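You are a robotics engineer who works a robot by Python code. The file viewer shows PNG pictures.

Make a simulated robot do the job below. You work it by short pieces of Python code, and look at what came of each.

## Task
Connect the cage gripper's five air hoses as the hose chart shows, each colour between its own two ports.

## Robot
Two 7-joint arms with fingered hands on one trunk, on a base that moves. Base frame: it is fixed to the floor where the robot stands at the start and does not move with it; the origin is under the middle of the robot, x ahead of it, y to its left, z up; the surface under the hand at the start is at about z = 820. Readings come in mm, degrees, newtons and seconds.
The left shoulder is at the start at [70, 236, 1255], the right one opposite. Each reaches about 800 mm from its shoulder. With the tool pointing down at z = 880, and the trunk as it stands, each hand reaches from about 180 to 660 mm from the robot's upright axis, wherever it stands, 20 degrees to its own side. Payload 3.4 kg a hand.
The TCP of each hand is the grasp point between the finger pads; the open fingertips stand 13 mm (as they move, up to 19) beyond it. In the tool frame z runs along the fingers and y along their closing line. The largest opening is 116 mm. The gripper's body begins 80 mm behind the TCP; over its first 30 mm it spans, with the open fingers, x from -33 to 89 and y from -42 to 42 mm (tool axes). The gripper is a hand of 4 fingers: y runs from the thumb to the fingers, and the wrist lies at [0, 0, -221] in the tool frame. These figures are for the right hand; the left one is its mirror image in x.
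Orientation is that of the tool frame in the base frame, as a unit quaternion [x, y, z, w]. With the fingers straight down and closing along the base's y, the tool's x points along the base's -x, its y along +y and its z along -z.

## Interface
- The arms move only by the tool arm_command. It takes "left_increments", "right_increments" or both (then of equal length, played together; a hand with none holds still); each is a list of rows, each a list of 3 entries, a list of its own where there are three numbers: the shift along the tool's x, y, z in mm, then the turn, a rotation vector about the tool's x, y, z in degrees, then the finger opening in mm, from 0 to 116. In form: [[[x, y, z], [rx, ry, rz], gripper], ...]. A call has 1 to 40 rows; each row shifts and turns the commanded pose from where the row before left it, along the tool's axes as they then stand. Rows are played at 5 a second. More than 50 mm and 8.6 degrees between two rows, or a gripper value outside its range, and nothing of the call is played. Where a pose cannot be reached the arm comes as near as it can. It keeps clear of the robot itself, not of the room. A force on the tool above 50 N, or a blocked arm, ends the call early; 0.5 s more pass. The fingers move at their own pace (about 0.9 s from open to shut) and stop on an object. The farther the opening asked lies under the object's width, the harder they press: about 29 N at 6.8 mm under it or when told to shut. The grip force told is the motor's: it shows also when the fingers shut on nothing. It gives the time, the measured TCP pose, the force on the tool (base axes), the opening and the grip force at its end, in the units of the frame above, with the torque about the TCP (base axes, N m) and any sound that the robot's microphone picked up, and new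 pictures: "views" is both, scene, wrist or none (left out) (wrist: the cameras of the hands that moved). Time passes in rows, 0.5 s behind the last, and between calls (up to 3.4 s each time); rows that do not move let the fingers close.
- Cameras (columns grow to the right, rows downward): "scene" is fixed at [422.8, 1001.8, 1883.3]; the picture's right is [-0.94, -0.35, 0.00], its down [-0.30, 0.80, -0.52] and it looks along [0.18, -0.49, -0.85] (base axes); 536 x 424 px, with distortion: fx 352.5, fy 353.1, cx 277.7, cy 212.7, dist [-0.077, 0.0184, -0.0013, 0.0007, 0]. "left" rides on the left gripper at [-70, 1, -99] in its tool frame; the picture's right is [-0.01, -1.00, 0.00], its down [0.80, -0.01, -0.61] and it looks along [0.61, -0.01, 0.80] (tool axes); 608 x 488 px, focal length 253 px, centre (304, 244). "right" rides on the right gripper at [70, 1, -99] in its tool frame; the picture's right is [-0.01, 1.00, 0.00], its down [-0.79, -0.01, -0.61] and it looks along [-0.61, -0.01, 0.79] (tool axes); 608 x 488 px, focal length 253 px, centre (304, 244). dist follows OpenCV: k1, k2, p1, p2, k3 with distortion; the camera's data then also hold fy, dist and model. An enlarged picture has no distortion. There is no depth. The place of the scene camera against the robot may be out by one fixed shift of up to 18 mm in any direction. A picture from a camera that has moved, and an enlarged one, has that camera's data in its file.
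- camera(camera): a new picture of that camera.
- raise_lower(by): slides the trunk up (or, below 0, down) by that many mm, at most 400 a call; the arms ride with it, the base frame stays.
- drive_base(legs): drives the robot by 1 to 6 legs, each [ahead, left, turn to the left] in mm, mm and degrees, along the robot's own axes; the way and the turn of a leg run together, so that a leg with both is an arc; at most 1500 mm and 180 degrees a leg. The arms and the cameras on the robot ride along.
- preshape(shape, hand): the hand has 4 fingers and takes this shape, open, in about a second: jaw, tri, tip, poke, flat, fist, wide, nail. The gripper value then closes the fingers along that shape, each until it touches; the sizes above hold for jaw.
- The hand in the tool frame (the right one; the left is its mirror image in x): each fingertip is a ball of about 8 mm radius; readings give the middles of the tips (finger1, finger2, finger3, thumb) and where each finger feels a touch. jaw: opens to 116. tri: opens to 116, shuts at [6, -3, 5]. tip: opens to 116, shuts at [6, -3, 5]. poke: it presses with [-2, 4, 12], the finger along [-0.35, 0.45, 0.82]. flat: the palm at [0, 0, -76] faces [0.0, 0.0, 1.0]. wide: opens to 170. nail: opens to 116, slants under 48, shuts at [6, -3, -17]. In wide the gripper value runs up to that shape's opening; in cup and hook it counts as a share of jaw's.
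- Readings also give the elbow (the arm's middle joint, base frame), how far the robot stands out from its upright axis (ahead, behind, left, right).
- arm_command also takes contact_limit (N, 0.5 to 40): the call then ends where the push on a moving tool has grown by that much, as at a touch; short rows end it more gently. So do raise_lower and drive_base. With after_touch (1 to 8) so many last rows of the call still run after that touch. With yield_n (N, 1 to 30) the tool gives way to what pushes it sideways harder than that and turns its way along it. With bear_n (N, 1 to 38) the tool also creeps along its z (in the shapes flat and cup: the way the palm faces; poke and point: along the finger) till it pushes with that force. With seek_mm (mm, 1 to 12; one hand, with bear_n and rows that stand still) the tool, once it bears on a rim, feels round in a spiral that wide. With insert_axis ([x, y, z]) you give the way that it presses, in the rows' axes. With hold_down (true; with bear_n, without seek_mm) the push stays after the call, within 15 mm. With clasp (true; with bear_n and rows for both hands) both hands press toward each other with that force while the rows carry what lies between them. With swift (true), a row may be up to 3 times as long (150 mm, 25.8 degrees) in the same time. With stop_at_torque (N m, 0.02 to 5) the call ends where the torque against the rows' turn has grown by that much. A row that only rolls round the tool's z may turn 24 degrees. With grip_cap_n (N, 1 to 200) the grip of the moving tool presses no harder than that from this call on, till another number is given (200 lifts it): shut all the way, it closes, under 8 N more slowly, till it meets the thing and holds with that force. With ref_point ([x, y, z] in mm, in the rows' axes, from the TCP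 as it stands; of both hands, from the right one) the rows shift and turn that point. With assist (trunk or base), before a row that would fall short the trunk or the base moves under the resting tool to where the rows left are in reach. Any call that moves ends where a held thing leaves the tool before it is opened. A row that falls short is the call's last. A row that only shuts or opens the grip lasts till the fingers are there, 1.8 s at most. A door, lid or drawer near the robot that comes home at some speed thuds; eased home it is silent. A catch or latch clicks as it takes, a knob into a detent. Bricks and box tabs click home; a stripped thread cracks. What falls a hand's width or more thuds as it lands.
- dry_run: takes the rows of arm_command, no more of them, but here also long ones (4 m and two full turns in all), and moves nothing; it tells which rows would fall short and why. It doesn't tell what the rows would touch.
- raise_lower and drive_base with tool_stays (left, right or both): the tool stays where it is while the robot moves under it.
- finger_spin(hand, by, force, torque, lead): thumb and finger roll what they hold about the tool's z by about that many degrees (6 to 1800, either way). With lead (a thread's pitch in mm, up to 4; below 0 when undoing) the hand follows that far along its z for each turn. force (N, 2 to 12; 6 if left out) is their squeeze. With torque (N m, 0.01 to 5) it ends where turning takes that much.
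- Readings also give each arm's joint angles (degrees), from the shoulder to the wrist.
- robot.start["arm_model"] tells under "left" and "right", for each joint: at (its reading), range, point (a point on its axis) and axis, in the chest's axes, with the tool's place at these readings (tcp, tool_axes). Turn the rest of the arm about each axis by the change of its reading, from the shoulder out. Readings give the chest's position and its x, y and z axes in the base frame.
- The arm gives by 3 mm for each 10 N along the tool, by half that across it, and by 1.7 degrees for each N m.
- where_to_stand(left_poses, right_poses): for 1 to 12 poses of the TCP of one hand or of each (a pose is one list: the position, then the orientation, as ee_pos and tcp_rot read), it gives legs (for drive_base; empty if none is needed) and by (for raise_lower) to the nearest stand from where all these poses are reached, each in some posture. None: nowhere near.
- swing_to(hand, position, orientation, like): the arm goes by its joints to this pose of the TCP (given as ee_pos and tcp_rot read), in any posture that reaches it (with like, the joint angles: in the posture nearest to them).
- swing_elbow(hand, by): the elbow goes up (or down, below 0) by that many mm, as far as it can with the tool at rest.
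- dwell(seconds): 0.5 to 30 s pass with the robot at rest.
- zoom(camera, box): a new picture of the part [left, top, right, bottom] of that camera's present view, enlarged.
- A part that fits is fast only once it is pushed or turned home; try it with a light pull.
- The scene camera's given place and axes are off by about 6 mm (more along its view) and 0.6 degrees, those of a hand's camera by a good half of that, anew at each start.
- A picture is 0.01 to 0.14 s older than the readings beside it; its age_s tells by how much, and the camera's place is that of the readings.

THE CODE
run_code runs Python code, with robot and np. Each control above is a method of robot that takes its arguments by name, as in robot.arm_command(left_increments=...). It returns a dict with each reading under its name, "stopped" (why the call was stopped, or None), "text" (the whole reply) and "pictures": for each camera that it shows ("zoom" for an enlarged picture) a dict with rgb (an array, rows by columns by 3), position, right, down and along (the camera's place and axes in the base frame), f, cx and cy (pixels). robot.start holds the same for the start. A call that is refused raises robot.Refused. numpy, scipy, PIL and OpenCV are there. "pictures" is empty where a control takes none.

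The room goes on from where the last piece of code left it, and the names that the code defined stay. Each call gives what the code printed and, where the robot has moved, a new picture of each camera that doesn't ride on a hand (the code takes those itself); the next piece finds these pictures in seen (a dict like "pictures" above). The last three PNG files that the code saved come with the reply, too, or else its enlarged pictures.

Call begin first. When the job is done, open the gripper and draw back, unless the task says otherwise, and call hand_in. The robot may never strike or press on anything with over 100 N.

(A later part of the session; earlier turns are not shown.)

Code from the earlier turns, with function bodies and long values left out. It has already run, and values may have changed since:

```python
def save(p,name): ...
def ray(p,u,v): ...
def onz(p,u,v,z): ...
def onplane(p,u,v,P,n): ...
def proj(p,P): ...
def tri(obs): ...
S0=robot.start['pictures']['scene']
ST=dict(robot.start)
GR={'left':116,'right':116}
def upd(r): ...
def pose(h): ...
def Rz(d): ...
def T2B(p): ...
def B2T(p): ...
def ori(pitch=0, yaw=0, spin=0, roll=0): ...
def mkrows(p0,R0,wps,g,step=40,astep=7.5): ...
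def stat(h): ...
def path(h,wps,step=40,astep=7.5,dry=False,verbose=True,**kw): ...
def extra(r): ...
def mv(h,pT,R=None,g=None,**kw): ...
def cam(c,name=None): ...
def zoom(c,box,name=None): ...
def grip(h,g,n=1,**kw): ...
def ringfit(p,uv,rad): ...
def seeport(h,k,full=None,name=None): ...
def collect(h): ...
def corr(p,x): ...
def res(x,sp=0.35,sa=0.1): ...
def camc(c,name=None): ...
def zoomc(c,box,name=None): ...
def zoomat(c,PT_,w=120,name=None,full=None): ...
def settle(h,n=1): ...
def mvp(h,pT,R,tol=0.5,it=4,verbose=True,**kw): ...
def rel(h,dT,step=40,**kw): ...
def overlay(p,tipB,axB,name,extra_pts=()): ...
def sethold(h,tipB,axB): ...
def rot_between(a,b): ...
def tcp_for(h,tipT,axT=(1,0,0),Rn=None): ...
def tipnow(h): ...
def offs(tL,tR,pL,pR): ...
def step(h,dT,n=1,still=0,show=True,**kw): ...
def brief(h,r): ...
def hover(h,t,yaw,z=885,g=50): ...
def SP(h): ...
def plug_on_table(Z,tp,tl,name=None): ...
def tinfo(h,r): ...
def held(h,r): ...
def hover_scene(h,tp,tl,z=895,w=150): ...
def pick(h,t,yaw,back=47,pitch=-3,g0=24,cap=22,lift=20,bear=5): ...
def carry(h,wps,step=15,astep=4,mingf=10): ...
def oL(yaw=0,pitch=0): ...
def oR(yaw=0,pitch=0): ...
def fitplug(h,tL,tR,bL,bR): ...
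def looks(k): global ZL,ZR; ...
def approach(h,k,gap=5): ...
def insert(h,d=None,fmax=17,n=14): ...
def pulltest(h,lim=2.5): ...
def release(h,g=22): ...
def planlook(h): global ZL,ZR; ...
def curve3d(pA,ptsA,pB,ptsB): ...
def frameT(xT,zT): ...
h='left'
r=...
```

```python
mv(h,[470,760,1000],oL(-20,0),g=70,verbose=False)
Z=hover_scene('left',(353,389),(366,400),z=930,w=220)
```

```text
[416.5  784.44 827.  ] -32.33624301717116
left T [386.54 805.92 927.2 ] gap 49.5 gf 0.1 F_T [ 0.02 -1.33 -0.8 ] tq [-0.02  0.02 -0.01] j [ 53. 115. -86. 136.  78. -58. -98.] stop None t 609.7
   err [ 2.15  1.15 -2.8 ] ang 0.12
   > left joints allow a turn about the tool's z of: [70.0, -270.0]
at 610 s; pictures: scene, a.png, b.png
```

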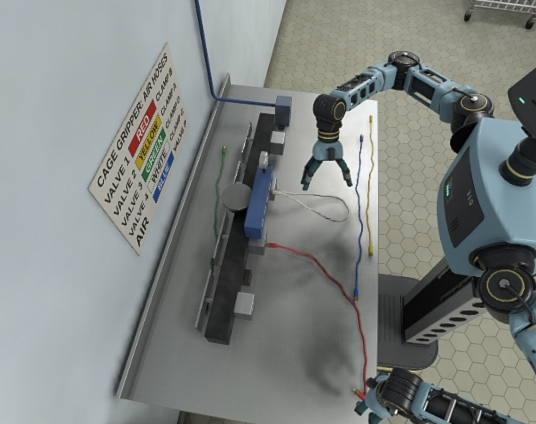

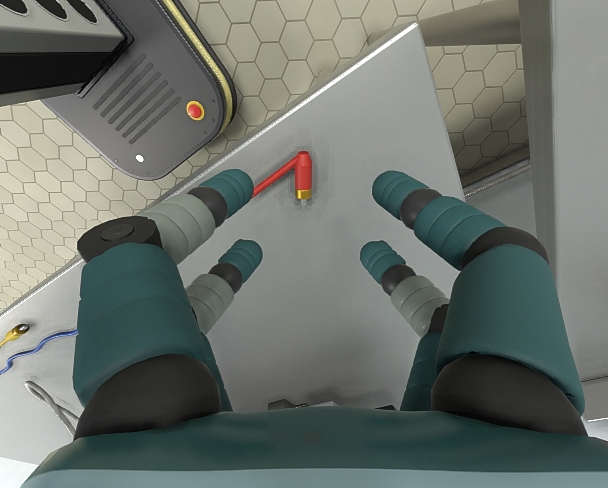

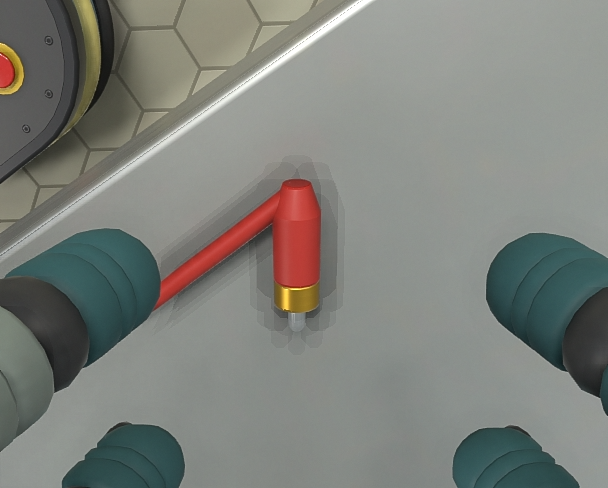

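```python
t,yaw=plug_on_table(Z,(297,330),(297,182))
def pick(h,t,yaw,at=28,pitch=-3,g0=24,cap=22,lift=20,bear=5):
    a=np.array([np.cos(np.radians(yaw)),np.sin(np.radians(yaw)),0])
    R=ori(pitch,yaw=yaw,spin=SP(h)); s=1 if h=='left' else -1
    off=B2T(R.apply([s*19,0,4.5]))
    p=np.array([t[0],t[1],830.0])-a*at-off
    mv(h,p+[0,0,32],R,g=g0,verbose=False)
    mvp(h,p+[0,0,11],R,tol=0.8,it=3,step=15)
    r=step(h,[0,0,-8],3,1,show=False)
    r=grip(h,g0,8,bear_n=bear); tinfo(h,r)
    if not held(h,r): print('front pair not on the table'); return False
    r=grip(h,0,8,bear_n=bear,grip_cap_n=cap); tinfo(h,r)
    r=step(h,[0,0,lift],4,2,show=False); tinfo(h,r)
    return held(h,r)
ok=pick('left',t,yaw,at=14,pitch=-15,g0=22,lift=10)
FL=camc('left','a.png')
```

```text
tip [420.53 779.45 827.4 ] len 46.00463103783954 yaw -32.00225329442872
left T [392.8  794.64 850.4 ] gap 21.3 gf 0.0 F_T [-0.36  0.69 -0.1 ] tq [-0.01  0.   -0.01] j [ 46.  90. -86. 123.  68. -72. -84.] stop None t 614.1
   err [-1.29 -1.34  0.14] 0.19 iters 3
[393.85 795.23 839.6 ] F [-0.32  0.43  4.25] gf 0.0 [] None
     [None, [24.0, 20.5, 14.0], [23.8, -21.4, 14.0], None] [[-18.9, 18.9, 3.8], [19.1, 18.8, 5.7], [19.3, -18.7, 5.3], [-18.0, -18.7, 4.9]] 20.5
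[394.01 795.5  839.8 ] F [0.26 0.41 4.86] gf 22.2 [] None
     [None, [19.1, 6.2, 6.5], [18.9, -7.3, 5.7], None] [[-18.3, 6.1, 3.8], [19.6, 10.9, 4.5], [19.7, -12.1, 3.6], [-18.1, -3.5, 3.0]] 0.1
[391.97 795.53 848.4 ] F [ 0.04  0.17 -0.01] gf 21.9 [] None
     [None, [18.9, 6.0, 5.7], [19.1, -7.0, 6.3], None] [[-18.3, 6.1, 3.8], [19.6, 10.9, 4.5], [18.8, -11.7, 4.5], [-18.1, -3.5, 3.0]] 0.0
at 621 s; pictures: scene, a.png
```

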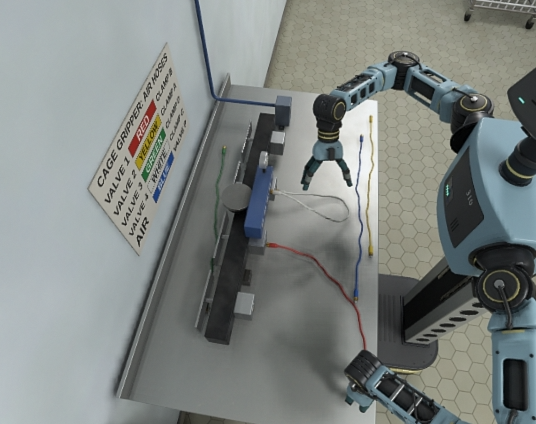

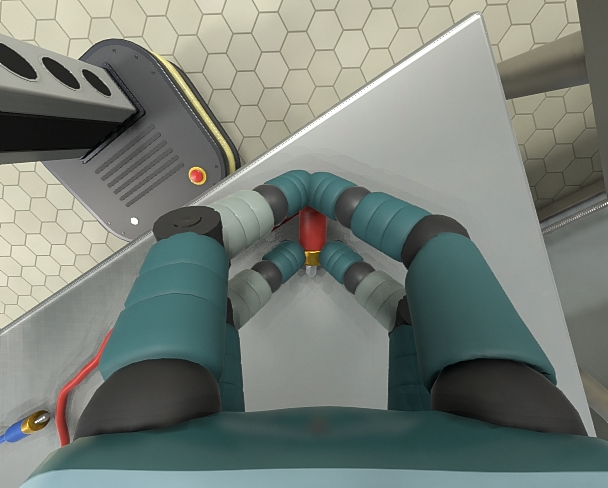

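```python
ok=carry(h,[([460,790,850],oL(0,-15)),([530,760,850],oL(30,-15)),([585,700,850],oL(35,-15))],mingf=3)
r=grip(h,0,8,bear_n=3); tinfo(h,r)
r=grip(h,24,3); r=settle(h,3)
step(h,[0,0,55],4,0,show=False)
mv(h,[570,690,900],oL(35,0),g=50,verbose=False); r=upd(robot.dwell(seconds=3))
FL=camc('left','a.png')
```

```text
[459.96 790.14 849.2 ] F [ 0.16  1.19 -1.  ] gf 22.0 [] None
     [None, [19.4, 5.5, 5.3], [18.4, -6.9, 5.8], None] [[-18.3, 6.1, 3.8], [19.2, 10.3, 4.0], [18.8, -11.7, 4.5], [-18.1, -3.5, 3.0]] 0.0
[530.02 759.75 850.3 ] F [ 0.11 -0.43  0.2 ] gf 22.6 [] None
     None [[-18.3, 6.1, 3.8], [18.3, 4.0, 1.7], [18.8, -5.0, 1.5], [-18.1, -3.5, 3.0]] 0.0
NOT HELD / STOP / WEAK
[528.55 759.56 841.9 ] F [ 0.02 -0.06 -0.05] gf 21.9 [] None
     None [[-18.3, 6.1, 3.8], [18.3, 4.0, 1.7], [18.8, -5.0, 1.5], [-18.1, -3.5, 3.0]] 0.0
at 635 s; pictures: scene, a.png
```

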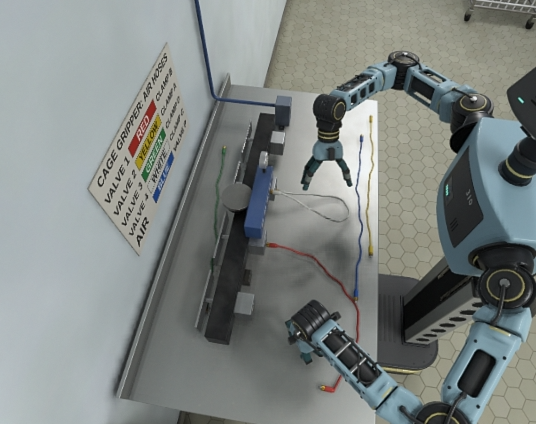

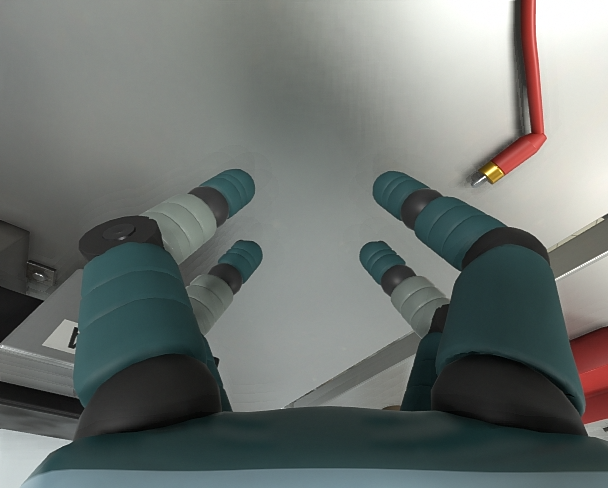

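```python
t,yaw=plug_on_table(FL,(472,184),(545,135))
p,R=hover(h,t,yaw,z=895); mv(h,p,R,verbose=False); settle(h,3)
FL=camc('left','a.png'); a=np.array([np.cos(np.radians(yaw)),np.sin(np.radians(yaw)),0])
Z=zoomat(h,t-23*a,170,'b.png',FL)
```

```text
tip [511.71 787.8  827.4 ] len 45.827539016553146 yaw -9.086652054044668
at 637 s; pictures: scene, a.png, b.png
```

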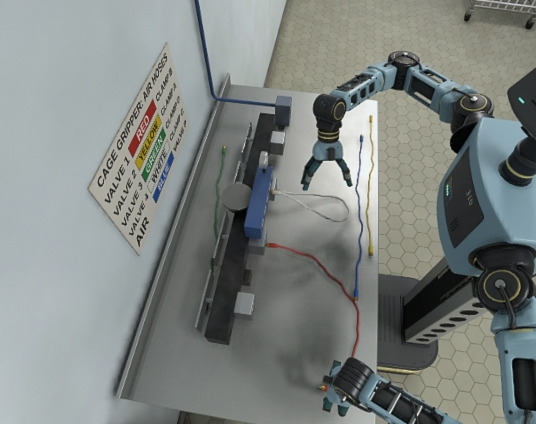

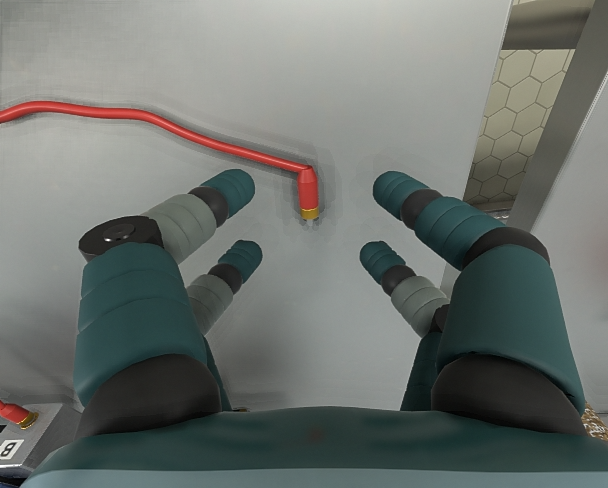

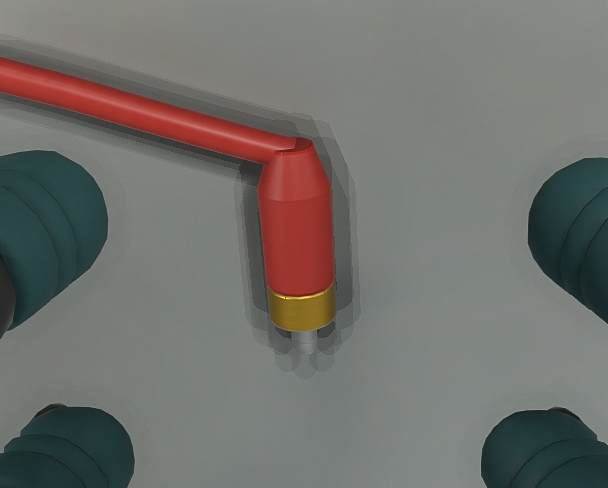

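```python
t,yaw=plug_on_table(Z,(304,350),(291,145))
ok=pick('left',t,yaw,at=27,pitch=-20,g0=23,lift=8)
z0=B2T(pose(h)[0])[2]
if ok: ok=carry(h,[([500,785,z0],oL(15,-20)),([540,765,z0],oL(35,-20)),([585,730,z0],oL(42,-20))],mingf=3,step=10,astep=3)
FL=camc('left','a.png')
```

```text
tip [512.97 788.15 827.4 ] len 44.84250218378708 yaw -4.459517711290605
left T [470.31 789.24 852.1 ] gap 21.9 gf 0.0 F_T [ 0.08  0.39 -0.2 ] tq [ 0.02 -0.01 -0.06] j [ 50.  75. -78. 100.  82. -83. -69.] stop None t 641.8
   err [-0.06 -2.24  0.37] 0.16 iters 3
[468.82 790.89 841.3 ] F [0.2  0.06 3.58] gf 0.1 [] None
     [None, [22.4, 20.4, 13.7], [23.4, -20.4, 15.0], None] [[-19.2, 18.4, 5.1], [18.0, 19.4, 4.2], [19.4, -19.1, 4.6], [-17.6, -19.4, 4.8]] 22.1
[468.98 791.16 841.4 ] F [-0.06  1.43  4.77] gf 22.0 [] None
     [None, [18.7, 5.7, 4.7], [18.5, -8.1, 5.9], None] [[-18.7, 5.8, 3.3], [19.2, 10.1, 3.8], [19.2, -12.2, 4.3], [-18.2, -4.7, 3.5]] 2.9
[470.04 790.83 847.1 ] F [-0.36  0.06  0.13] gf 21.7 [] None
     [None, [19.2, 4.9, 6.6], [18.8, -8.4, 6.2], None] [[-18.7, 5.8, 3.3], [19.2, 10.1, 3.8], [19.2, -12.2, 4.3], [-18.2, -4.7, 3.5]] 2.9
[498.49 785.19 847.3 ] F [-0.45  0.3   1.  ] gf 21.7 [] None
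     [None, [17.9, 5.2, 5.0], [18.7, -7.7, 6.5], None] [[-18.7, 5.8, 3.3], [19.2, 10.1, 3.8], [19.2, -12.2, 4.3], [-18.2, -4.7, 3.5]] 2.9
[540.16 765.44 847.6 ] F [-0.89 -0.32 -0.2 ] gf 22.4 [] None
     [None, [19.3, 4.6, 5.7], [19.0, -8.0, 5.8], None] [[-18.7, 5.8, 3.3], [19.2, 10.1, 3.8], [19.2, -12.2, 4.3], [-18.2, -4.7, 3.5]] 2.8
[584.41 729.27 846.7 ] F [0.77 0.24 0.4 ] gf 22.3 [] None
     [None, [19.7, 4.7, 5.5], [19.7, -6.8, 5.8], None] [[-18.7, 5.8, 3.3], [19.2, 10.1, 3.8], [19.2, -12.2, 4.3], [-18.2, -4.7, 3.5]] 2.8
at 655 s; pictures: scene, a.png
```

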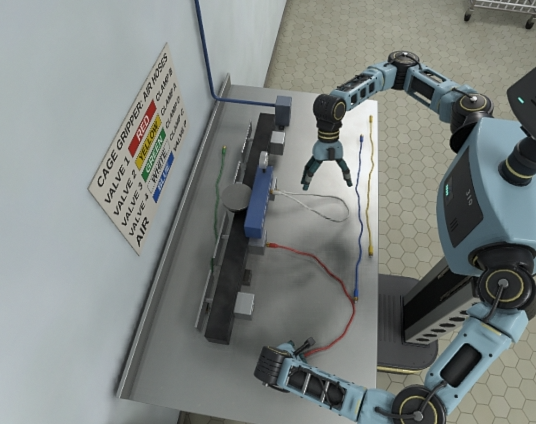

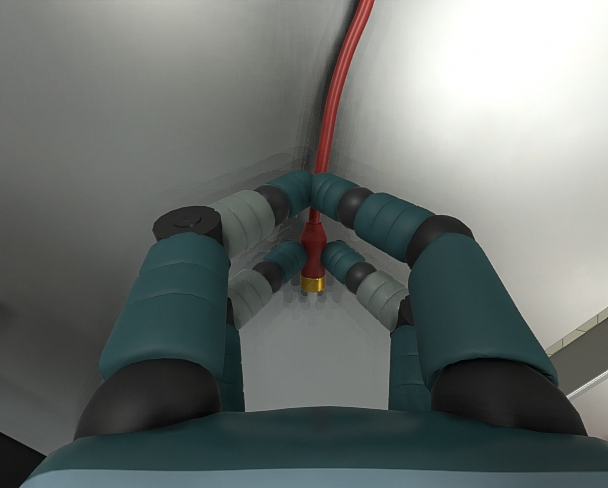

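```python
r=step(h,[0,0,-5],3,1,show=False); tinfo(h,r)
r=grip(h,24,3); r=settle(h,3)
step(h,[0,0,45],4,0,show=False)
mv(h,[590,735,895],oL(42,0),g=50,verbose=False)
mv('right',[615,200,1000],oR(72,22),verbose=False)
r=upd(robot.dwell(seconds=2))
FL=camc('left','a.png'); Z=zoomat(h,[598,742,827],170,'b.png',FL)
```

```text
[584.41 730.19 841.3 ] F [-0.76 -0.66  0.3 ] gf 21.8 [] None
     [None, [18.3, 4.6, 6.3], [19.4, -6.9, 5.7], None] [[-18.7, 5.8, 3.3], [19.2, 10.1, 3.8], [19.2, -12.2, 4.3], [-18.2, -4.7, 3.5]] 2.8
at 665 s; pictures: scene, a.png, b.png
```

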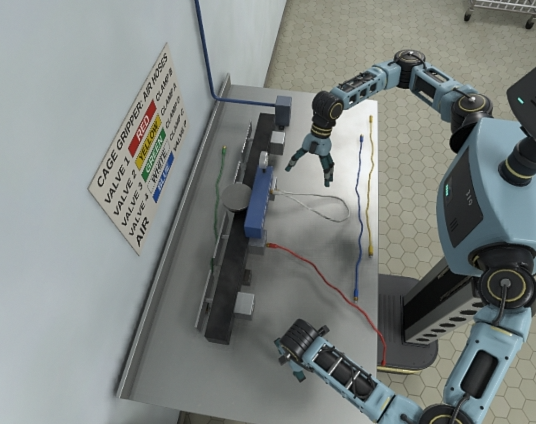

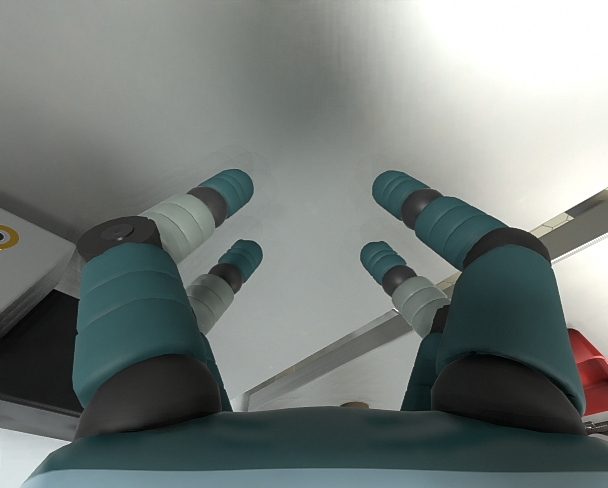

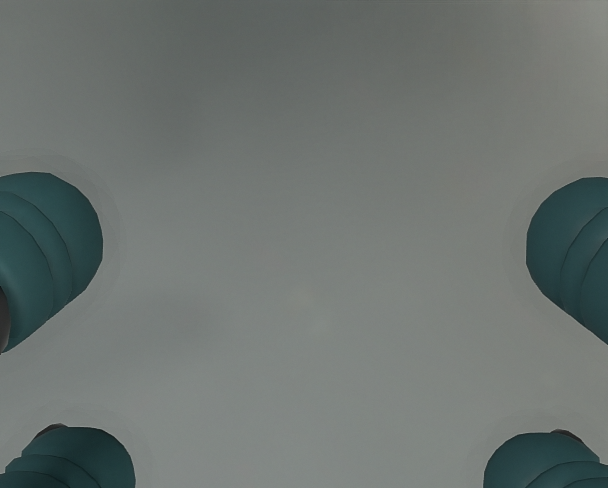

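```python
r=upd(robot.dwell(seconds=3))
zoom('scene',[330,290,440,400],'c.png')
mv(h,[560,740,1000],oL(42,0),g=116,verbose=False)
mv(h,[400,850,960],oL(-90,10),dry=True)
```

```text
left hand would fall short: row 18 (row 18: joint 7 at its end (1 is at the shoulder); short by 9.0 mm and 6.0 degrees; another posture of the arm reaches the last pose; with assist the robot looks for a place from which the rows are in reach)
left fingertips at the last pose, as now bent (base frame): [[143.0, 920.0, 954.0], [151.0, 883.0, 962.0], [280.0, 911.0, 962.0], [272.0, 947.0, 954.0]]
at 669 s; pictures: scene, c.png
```

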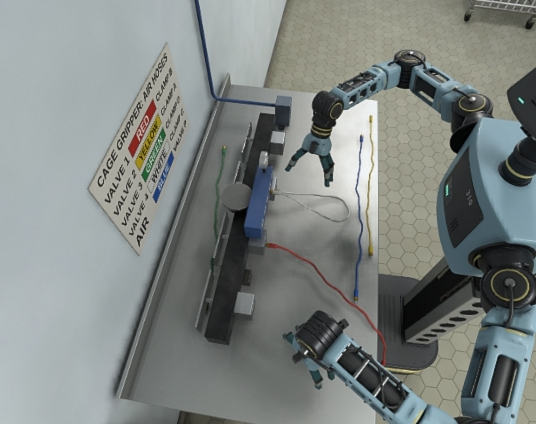

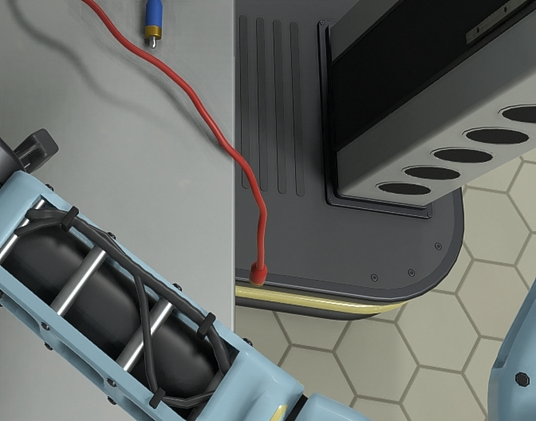

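```python
zdir=np.array([0.6,-0.8,0])
Rh=frameT([0,0,-1],zdir)
Rm=frameT(np.array([0,0,-1])*np.sin(np.radians(45))-zdir*np.cos(np.radians(45)),zdir*np.sin(np.radians(45))+np.array([0,0,-1])*np.cos(np.radians(45)))
w=[(T2B([400,790,1000]),oL(127,0)),(T2B([300,800,930]),Rm),(T2B([260,830,860]),Rh)]
path(h,w,dry=True)
```

```text
every row is in reach
left fingertips at the last pose, as now bent (base frame): [[126.0, 914.0, 881.0], [126.0, 914.0, 843.0], [39.0, 815.0, 843.0], [39.0, 814.0, 881.0]]
at 669 s; pictures: scene
```

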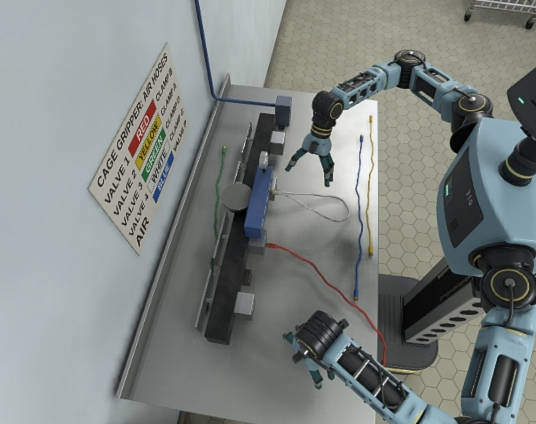

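```python
GR[h]=60
path(h,w,step=30); settle(h,3)
FA=camc('left','a.png')
mv(h,[240,790,800],frameT([0,0,-1],[0.8,-0.6,0]),step=20); settle(h,3)
FB=camc('left','b.png')
```

```text
left T [261.15 831.18 865.2 ] gap 59.7 gf 0.1 F_T [ 0.02  1.02 -0.6 ] tq [ 0.    0.01 -0.01] j [ 138.  146. -148.   47.  137. -115.  -48.] stop None t 674.9
   err [1.15 1.18 5.2 ] ang 0.57
   > left joints allow a turn about the tool's z of: [120.0, -220.0]
left T [260.97 830.81 864.8 ] gap 59.7 gf 0.0 F_T [-0.99 -0.81 -0.2 ] tq [0.03 0.   0.03] j [ 139.  146. -148.   47.  136. -115.  -48.] stop None t 676.0
   err [20.97 40.81 64.8 ] ang 16.41
   > left hand out of reach, approached as far as the arm can: row 1 (row 1: joint 2, 3, 6 at its end (1 is at the shoulder); short by 19.0 mm and 4.0 degrees)
   > left joints allow a turn about the tool's z of: [120.0, -220.0]
at 677 s; pictures: scene, a.png, b.png
```

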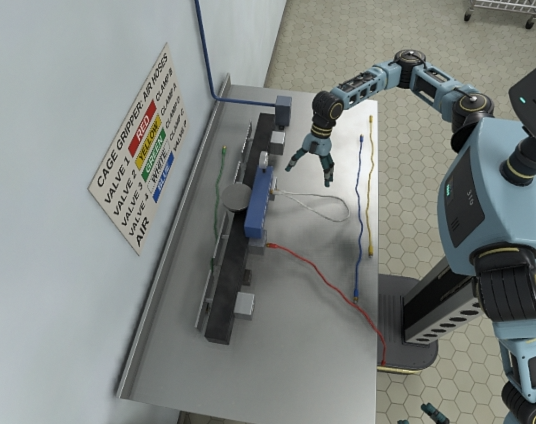

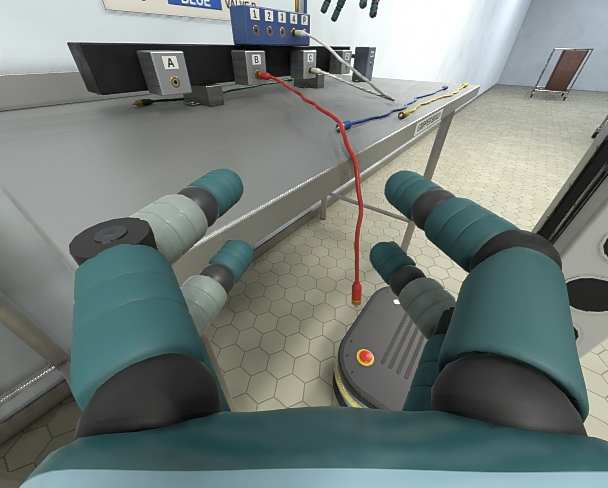

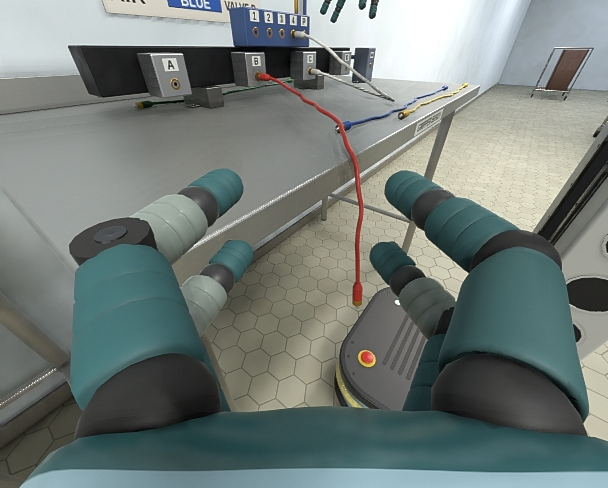

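```python
ZA=zoomc('left',[305,250,406,331],'a.png')
ZS=zoom('scene',[340,320,430,391],'b.png')
X,e=tri([(FB,357.5,283),(S0,384,364)]); print(B2T(X),e)
X=B2T(X)
def wts(h,lst):
    P=[[float(a) for a in list(T2B(p))+list(R.as_quat())] for p,R in lst]
    r=robot.where_to_stand(**{h+'_poses':P}); print(r['text']); return r
wts('left',[(X+[-60,80,0],Rh),(X,Rh),([300,760,900],Rm)])
print(ST['robot x, y, heading'],B2T(ST['left_elbow']))
```

```text
[299.59 672.24 668.23] [8.52, 8.52]
legs: []
by: -300.0
[62.4, 413.0, 12.9] [  85.36  788.98 1076.3 ]
at 677 s; pictures: scene, a.png, b.png
```

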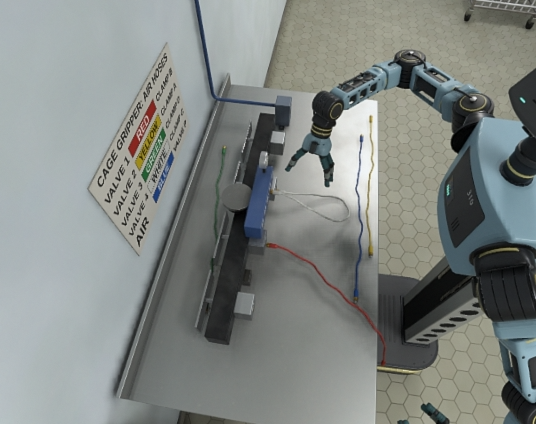

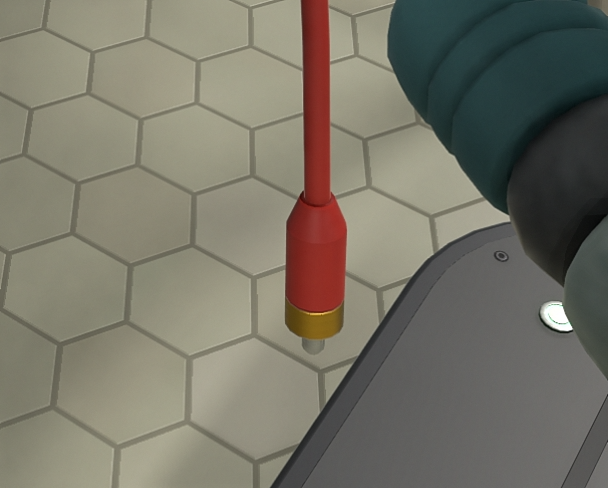

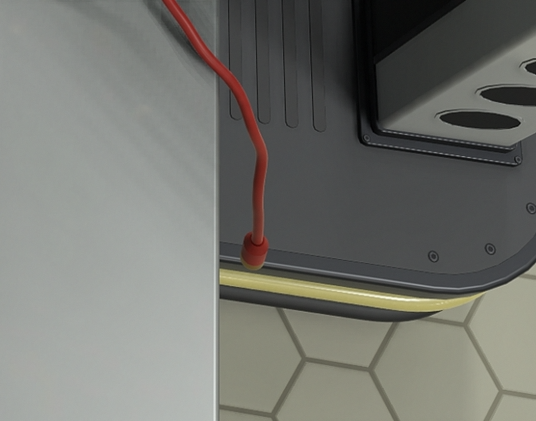

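```python
o,dd=ray(ZA,316,262); dist=14*ZA['f']/60/(dd@ZA['along']); print(B2T(o+dd*dist))
path(h,[(T2B([300,800,930]),Rm),(T2B([420,790,1020]),oL(127,0))],step=30)
mv('right',[470,20,1130],oR(0,0),verbose=False); stat('right')
r=upd(robot.drive_base(legs=[[-230,0,0]])); print(r['robot x, y, heading'],r['stopped']); stat('left'); stat('right')
```

```text
[288.51 672.19 656.8 ]
left T [ 420.96  790.49 1017.9 ] gap 59.7 gf 0.0 F_T [-1.24 -0.55  0.3 ] tq [ 0.01 -0.01  0.  ] j [ 35. 121. -50. 137. 100. -64.  60.] stop None t 679.8
   err [ 0.96  0.49 -2.1 ] ang 0.26
   > left joints allow a turn about the tool's z of: [230.0, -130.0]
right T [ 470.35   21.9  1128.6 ] gap 116.0 gf 0.1 F_T [-0.37 -1.25 -0.6 ] tq [ 0.03 -0.01 -0.01] j [  80.   98.  -61.  130.  103. -104.  -56.] stop None t 682.4
[-166.6, 356.7, 13.0] None
left T [ 189.89  786.94 1019.4 ] gap 59.7 gf 0.1 F_T [-0.3  -0.45  0.  ] tq [ 0.    0.01 -0.06] j [ 35. 121. -50. 137. 100. -64.  60.] stop None t 684.6
right T [ 235.23   16.16 1130.4 ] gap 116.0 gf 0.0 F_T [-0.29  0.06  0.3 ] tq [0.01 0.01 0.02] j [  80.   98.  -61.  129.  103. -104.  -56.] stop None t 684.6
at 685 s; pictures: scene
```

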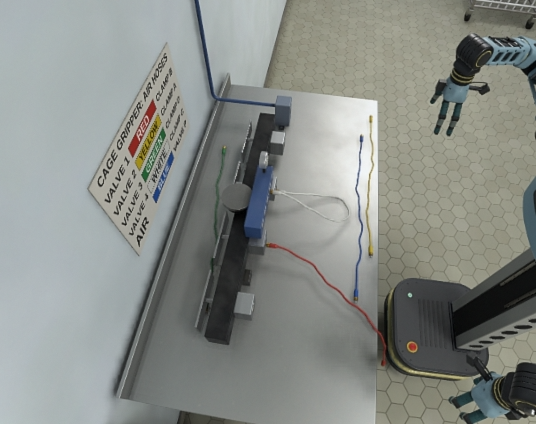

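```python
r=upd(robot.raise_lower(by=-280)); stat('left'); stat('right')
def levelR(az,el):
    # left hand: az = heading of the fingers, el = 0 level .. 90 straight down
    zd=np.array([np.cos(np.radians(az)),np.sin(np.radians(az)),0]); dn=np.array([0,0,-1.]); c,s=np.cos(np.radians(el)),np.sin(np.radians(el))
    return frameT(dn*c-zd*s,zd*c+dn*s)
Pp=np.array([290,672,657.])
for az in (-30,-45,-55):
    zd=np.array([np.cos(np.radians(az)),np.sin(np.radians(az)),0])
    print(az); path(h,[(T2B(Pp-zd*110+[0,0,50]),levelR(az,45)),(T2B(Pp-zd*90+[0,0,19]),levelR(az,0)),(T2B(Pp+[0,0,19]),None),(T2B(Pp+[0,0,80]),levelR(az,45)),(T2B(Pp+[0,0,130]),levelR(az,90))],dry=True,astep=8.5,step=48)
```

```text
left T [189.72 787.59 738.9 ] gap 59.7 gf 0.0 F_T [0.  0.  0.6] tq [ 0.    0.   -0.01] j [ 35. 121. -51. 137. 100. -64.  60.] stop None t 688.7
right T [237.07  17.09 850.  ] gap 116.0 gf 0.1 F_T [0.22 0.06 0.3 ] tq [-0.02  0.   -0.04] j [  81.   98.  -62.  129.  103. -104.  -56.] stop None t 688.7
-30
left hand would fall short: row 4, 5, 12, 13, 14, 19, 20, 21, 22, 23, 24, 25, 26 (row 4: joint 4 at its end (1 is at the shoulder); short by 5.0 mm and 3.0 degrees; another posture of the arm reaches the last pose; with assist the robot looks for a place from which the rows are in reach)
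left fingertips at the last pose, as now bent (base frame): [[172.0, 749.0, 782.0], [136.0, 760.0, 782.0], [113.0, 688.0, 783.0], [149.0, 676.0, 782.0]]
-45
left hand would fall short: row 12, 13, 14 (row 12: joint 2, 3 at its end (1 is at the shoulder); short by 6.0 mm and 6.0 degrees; another posture of the arm reaches the last pose; with assist the robot looks for a place from which the rows are in reach)
left fingertips at the last pose, as now bent (base frame): [[179.0, 740.0, 782.0], [147.0, 761.0, 782.0], [106.0, 697.0, 782.0], [138.0, 676.0, 782.0]]
-55
left hand would fall short: row 11, 12, 13, 14 (row 11: joint 3, 5 at its end (1 is at the shoulder); short by 5.0 mm and 4.0 degrees; another posture of the arm reaches the last pose; with assist the robot looks for a place from which the rows are in reach)
left fingertips at the last pose, as now bent (base frame): [[182.0, 733.0, 782.0], [154.0, 759.0, 782.0], [103.0, 703.0, 783.0], [131.0, 677.0, 782.0]]
at 689 s; pictures: scene
```

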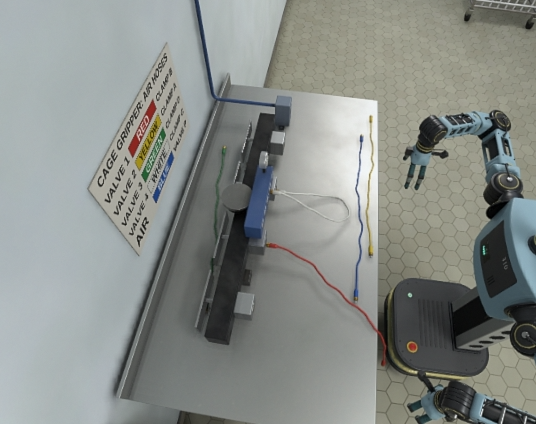

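```python
def tryp(h,wps):
    p0,R0=pose(h); rows=[]
    for p1,R1 in wps:
        if R1 is None: R1=R0
        rows.append([[float(x) for x in R0.inv().apply(p1-p0)],[float(x) for x in np.degrees((R0.inv()*R1).as_rotvec())],float(GR[h])]); p0,R0=p1,R1
    return robot.dry_run(**{h+'_increments':rows})['text'].split('\n')[0][:170]
for sh in ([120,0,0],[120,0,80],[180,0,80],[120,100,80]):
  for az in (-35,-50):
    P2=Pp+sh; zd=np.array([np.cos(np.radians(az)),np.sin(np.radians(az)),0])
    print(sh,az,tryp(h,[(T2B(P2-zd*110+[0,0,80]),levelR(az,90)),(T2B(P2-zd*110+[0,0,50]),levelR(az,45)),(T2B(P2-zd*90+[0,0,19]),levelR(az,0)),(T2B(P2+[0,0,19]),None),(T2B(P2+[0,0,60]),levelR(az,45)),(T2B(P2+[0,0,100]),levelR(az,90))]))
```

```text
[120, 0, 0] -35 every row is in reach
[120, 0, 0] -50 every row is in reach
[120, 0, 80] -35 every row is in reach
[120, 0, 80] -50 every row is in reach
[180, 0, 80] -35 every row is in reach
[180, 0, 80] -50 every row is in reach
[120, 100, 80] -35 left hand would fall short: row 4, 5, 6 (row 4: joint 2, 3 at its end (1 is at the shoulder); short by 46.0 mm and 0.0 degrees; another posture of the arm reaches the las
[120, 100, 80] -50 every row is in reach
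at 689 s; pictures: scene
```

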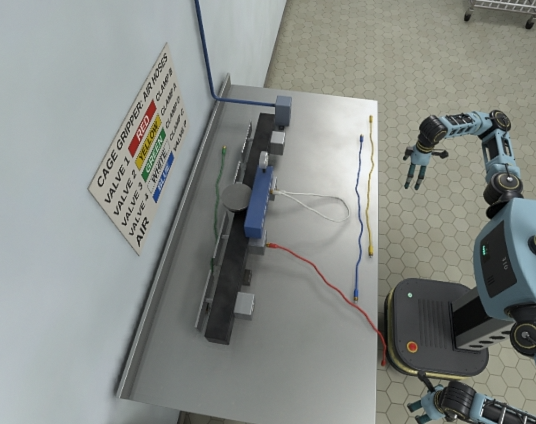

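```python
r=upd(robot.drive_base(legs=[[-120,0,0]])); print(r['robot x, y, heading'],r['stopped'])
az=-45; zd=np.array([np.cos(np.radians(az)),np.sin(np.radians(az)),0]); sd_=np.array([-zd[1],zd[0],0])
path(h,[(T2B(Pp-zd*130+[0,0,80]),levelR(az,90)),(T2B(Pp-zd*120+[0,0,50]),levelR(az,45)),(T2B(Pp-zd*70+[0,0,-10]+sd_*20),levelR(az,0))],step=30); settle(h,3)
ZA=zoomat('left',Pp,130,'a.png')
mv(h,Pp-zd*55+[0,0,50]-sd_*20,levelR(az+12,0),step=15); settle(h,3)
ZB=zoomat('left',Pp,130,'b.png')
```

```text
[-283.7, 334.6, 12.9] None
left T [226.55 749.25 680.1 ] gap 59.7 gf 0.0 F_T [0.34 0.64 0.1 ] tq [-0.02  0.05  0.01] j [ 112.  103. -145.  104.  165.  -34.  -18.] stop None t 694.3
   err [-28.09  13.61  33.1 ] ang 25.29
   > left hand out of reach, approached as far as the arm can: row 15 (row 15: joint 3, 5 at its end (1 is at the shoulder); short by 6.0 mm and 3.0 degrees)
   > left joints allow a turn about the tool's z of: [150.0, -180.0]
left T [224.7 747.8 681.9] gap 59.7 gf 0.0 F_T [-0.51  0.01  0.1 ] tq [ 0.05 -0.   -0.02] j [ 113.  104. -145.  104.  165.  -34.  -18.] stop None t 695.5
   err [-12.26  51.05 -25.1 ] ang 27.23
   > left hand out of reach, approached as far as the arm can: row 1 (row 1: joint 3, 5 at its end (1 is at the shoulder); short by 13.0 mm and 6.0 degrees)
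   > left joints allow a turn about the tool's z of: [150.0, -190.0]
at 696 s; pictures: scene, a.png, b.png
```

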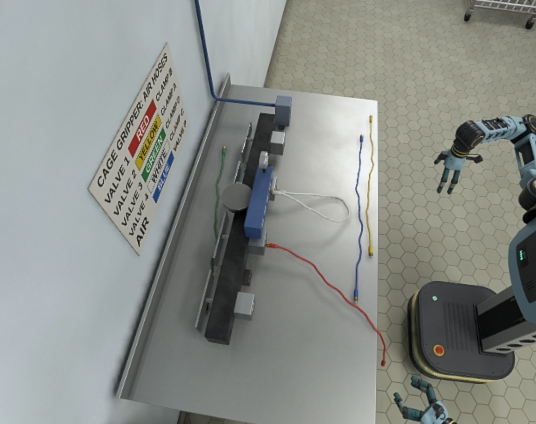

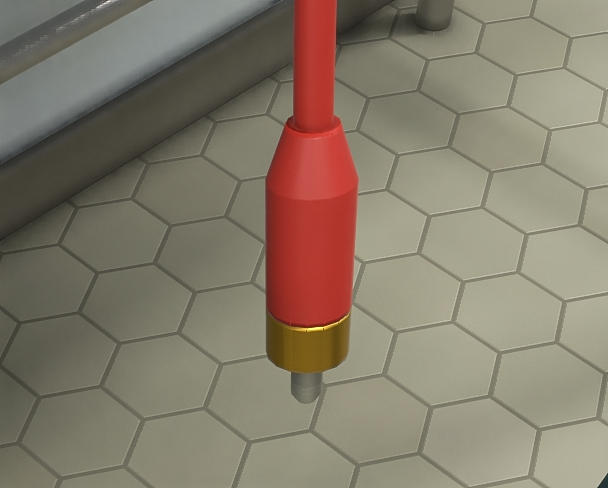

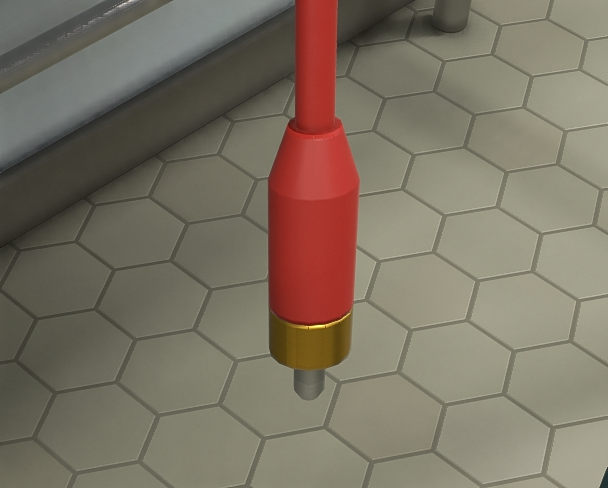

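```python
mv(h,Pp-zd*110+[0,0,50],levelR(az,50),step=20)
r=upd(robot.raise_lower(by=-150,tool_stays='left')); stat('left'); stat('right'); print(B2T(ST['left_elbow']))
print(tryp(h,[(T2B(Pp-zd*70+[0,0,10]),levelR(az,0)),(T2B(Pp+[0,0,19]),None),(T2B(Pp+[0,0,60]),levelR(az,45))]))
```

```text
left T [214.2  749.87 708.5 ] gap 59.7 gf 0.0 F_T [-0.28 -0.35  0.9 ] tq [-0.02 -0.01 -0.01] j [  86.  103. -105.  117.  111.  -41.   43.] stop None t 697.5
   err [1.99 0.09 1.5 ] ang 0.49
   > left joints allow a turn about the tool's z of: [210.0, -130.0]
left T [213.99 750.32 708.9 ] gap 59.7 gf 0.0 F_T [ 0.17 -0.65 -0.5 ] tq [ 0.04  0.01 -0.04] j [ 97. 105. -86. 119. 115. -66.  56.] stop None t 700.4
right T [116.81  14.54 699.7 ] gap 116.0 gf 0.1 F_T [0.85 0.12 0.3 ] tq [ 0.01 -0.01 -0.06] j [  78.   98.  -59.  129.  104. -104.  -56.] stop None t 700.4
[-183.92  894.98  822.2 ]
left hand would fall short: row 2, 3 (row 2: joint 3, 5 at its end (1 is at the shoulder); short by 72.0 mm and 0.0 degrees; another posture of the arm reaches the last p
at 700 s; pictures: scene
```

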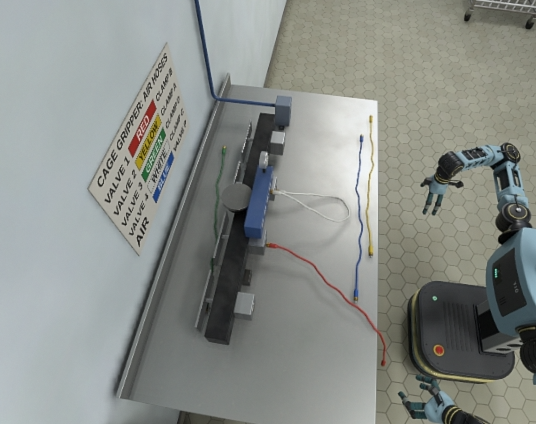

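```python
for az in (10,0,-15,-30,-70,-85):
    zd=np.array([np.cos(np.radians(az)),np.sin(np.radians(az)),0])
    print(az,tryp(h,[(T2B(Pp-zd*110+[0,0,50]),levelR(az,50)),(T2B(Pp-zd*70+[0,0,10]),levelR(az,0)),(T2B(Pp+[0,0,19]),None),(T2B(Pp+[0,0,60]),levelR(az,45)),(T2B(Pp+[0,0,100]),levelR(az,90))]))
```

```text
10 left hand would fall short: row 1, 2, 3, 4 (row 1: joint 4 at its end (1 is at the shoulder); short by 49.0 mm and 25.0 degrees; another posture of the arm reaches the la
0 left hand would fall short: row 1, 2, 3, 4 (row 1: joint 4 at its end (1 is at the shoulder); short by 33.0 mm and 17.0 degrees; another posture of the arm reaches the la
-15 left hand would fall short: row 1, 2, 3, 4 (row 1: joint 4 at its end (1 is at the shoulder); short by 7.0 mm and 3.0 degrees; another posture of the arm reaches the last
-30 left hand would fall short: row 3, 4 (row 3: joint 3, 5 at its end (1 is at the shoulder); short by 54.0 mm and 0.0 degrees; another posture of the arm reaches the last p
-70 every row is in reach
-85 every row is in reach
at 700 s; pictures: scene
```

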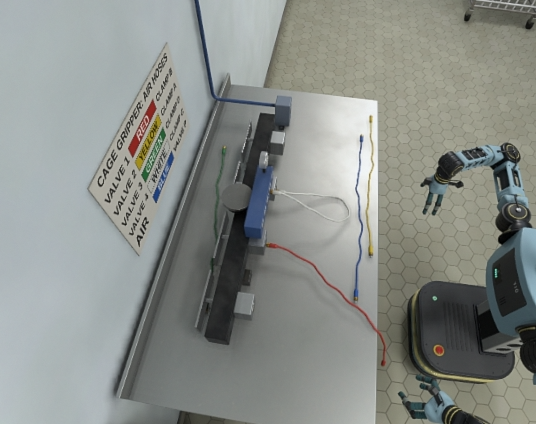

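```python
az=-70; zd=np.array([np.cos(np.radians(az)),np.sin(np.radians(az)),0]); sd_=np.array([-zd[1],zd[0],0])
path(h,[(T2B(Pp-zd*110+[0,0,50]),levelR(az,50)),(T2B(Pp-zd*70+[0,0,10]),levelR(az,0))],step=30); settle(h,3)
ZB=zoomat('left',Pp,130,'b.png')
FL=camc('left','a.png')
```

```text
left T [266.85 736.44 666.7 ] gap 59.7 gf 0.1 F_T [ 0.76 -0.27 -0.6 ] tq [-0.03 -0.03  0.01] j [  7.  49.  11.  77. 136. -88.   6.] stop None t 704.5
   err [ 0.8  -1.34 -0.3 ] ang 0.66
   > left joints allow a turn about the tool's z of: [190.0, -180.0]
at 705 s; pictures: scene, b.png, a.png
```

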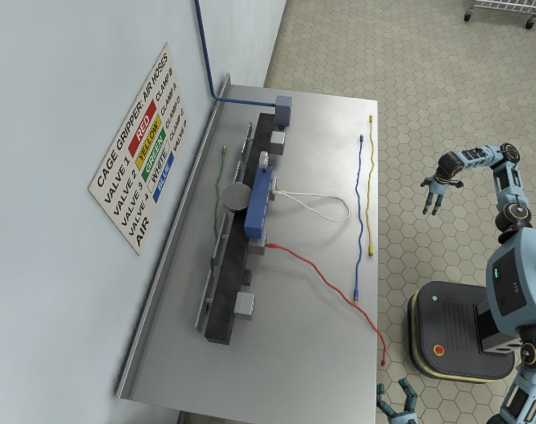

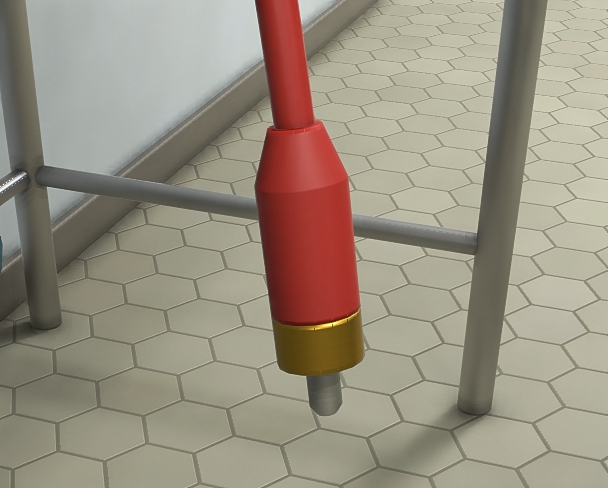

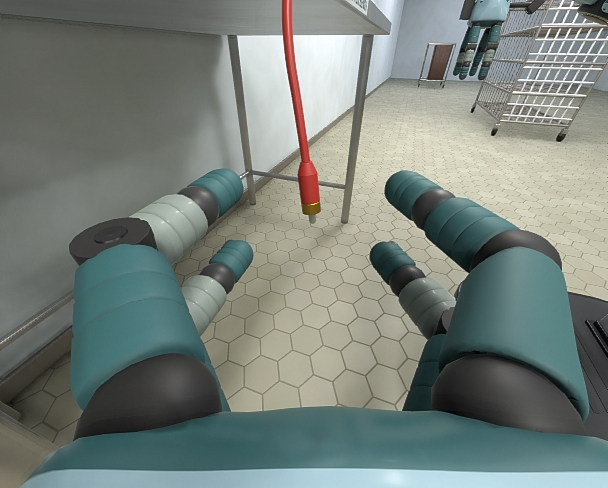

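```python
tip,e=tri([(ZA,305,401),(ZB,326,413)]); tail,e2=tri([(ZA,314,124),(ZB,294,127)])
ax=(tip-tail)/np.linalg.norm(tip-tail); print(B2T(tip),e,B2T(tail),e2,B2T(ax),np.linalg.norm(tip-tail))
overlay(ZB,tip,ax,'a.png')
Rg=frameT(B2T(ax),zd); pg=B2T(tip-ax*30)-B2T(Rg.apply([19,0,2.8])); zT=B2T(Rg.apply([0,0,1.]))
mv(h,pg-zT*35,Rg,g=40,step=15,verbose=False)
mvp(h,pg,Rg,step=8,it=3)
r=upd(robot.dwell(seconds=1))
ZC=zoomat('left',B2T(tip-ax*23),130,'b.png'); overlay(ZC,tip,ax,'c.png')
```

```text
[285.15 674.33 630.13] [0.42, 0.42] [293.79 668.14 673.32] [0.21, 0.21] [-0.19  0.14 -0.97] 44.47961371486966
left T [293.15 670.19 676.9 ] gap 39.3 gf 0.0 F_T [ 0.8  -0.07 -0.9 ] tq [-0.   -0.02  0.01] j [ 13.  54.  -0.  88. 129. -76.  23.] stop None t 710.3
   err [-0.66  0.07 -1.36] 0.61 iters 3
at 711 s; pictures: scene, a.png, b.png, c.png
```

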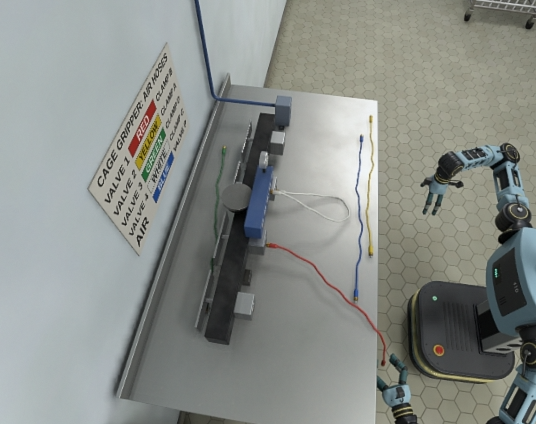

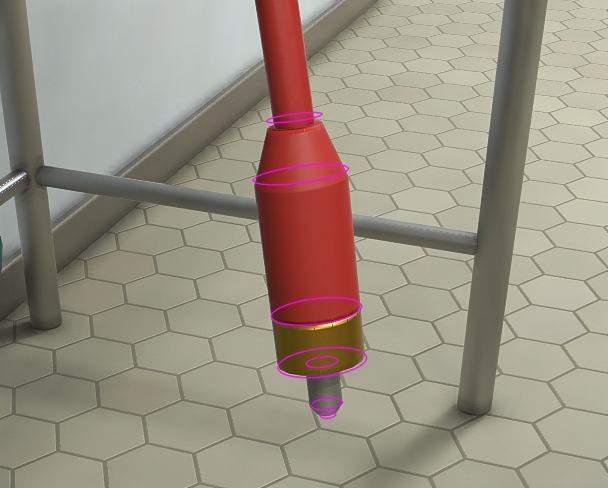

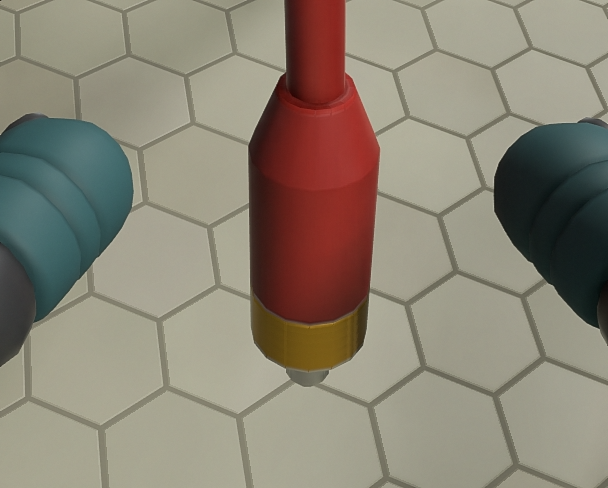

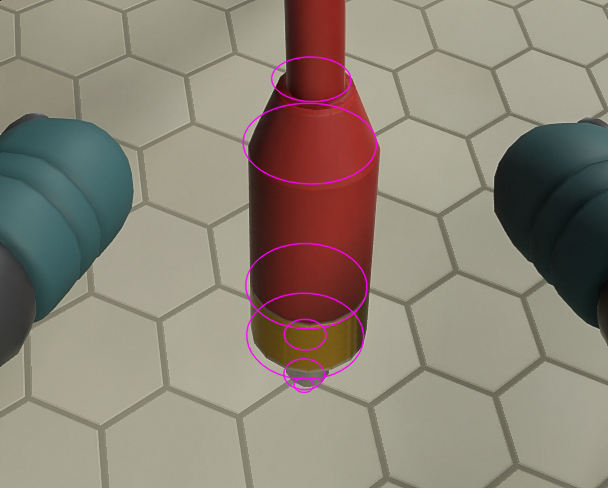

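```python
tip,e=tri([(ZA,305,401),(ZB,326,413),(ZC,307,383)]); tail,e2=tri([(ZA,314,124),(ZB,294,127),(ZC,316,88)])
ax=(tip-tail)/np.linalg.norm(tip-tail); mid=(tip+tail)/2; print(e,e2)
p,R=pose(h); q=R.inv().apply(mid-ax*7.3-p); print('pinch point in tool',q,R.inv().apply(ax))
dq=q-np.array([19,0,3.0]); step(h,B2T(R.apply(dq)),1,2,show=False)
r=grip(h,20,2); r=grip(h,0,8,grip_cap_n=22); tinfo(h,r)
r=upd(robot.dwell(seconds=2)); tinfo(h,r)
p,R=pose(h); ZC=zoomat('left',B2T(p+R.apply([20,0,4])),150,'b.png')
```

```text
[0.42, 0.48, 0.32] [0.26, 0.32, 0.41]
pinch point in tool [17.92  0.07  2.66] [ 1.   -0.01 -0.01]
[292.27 670.38 678.8 ] F [-0.07  0.01  0.04] gf 21.7 [] None
     [None, [18.8, 6.5, 5.2], [17.8, -6.2, 5.0], None] [[-19.1, 8.2, 5.9], [19.2, 11.6, 4.0], [18.9, -12.2, 4.2], [-19.2, -10.5, 6.0]] 2.0
[292.27 670.38 678.8 ] F [0.1  0.23 0.1 ] gf 22.1 [] None
     [None, [18.9, 7.3, 4.5], [18.5, -6.9, 4.5], None] [[-19.1, 8.2, 5.9], [19.2, 11.6, 4.0], [18.9, -12.2, 4.2], [-19.2, -10.5, 6.0]] 2.0
at 718 s; pictures: scene, b.png
```

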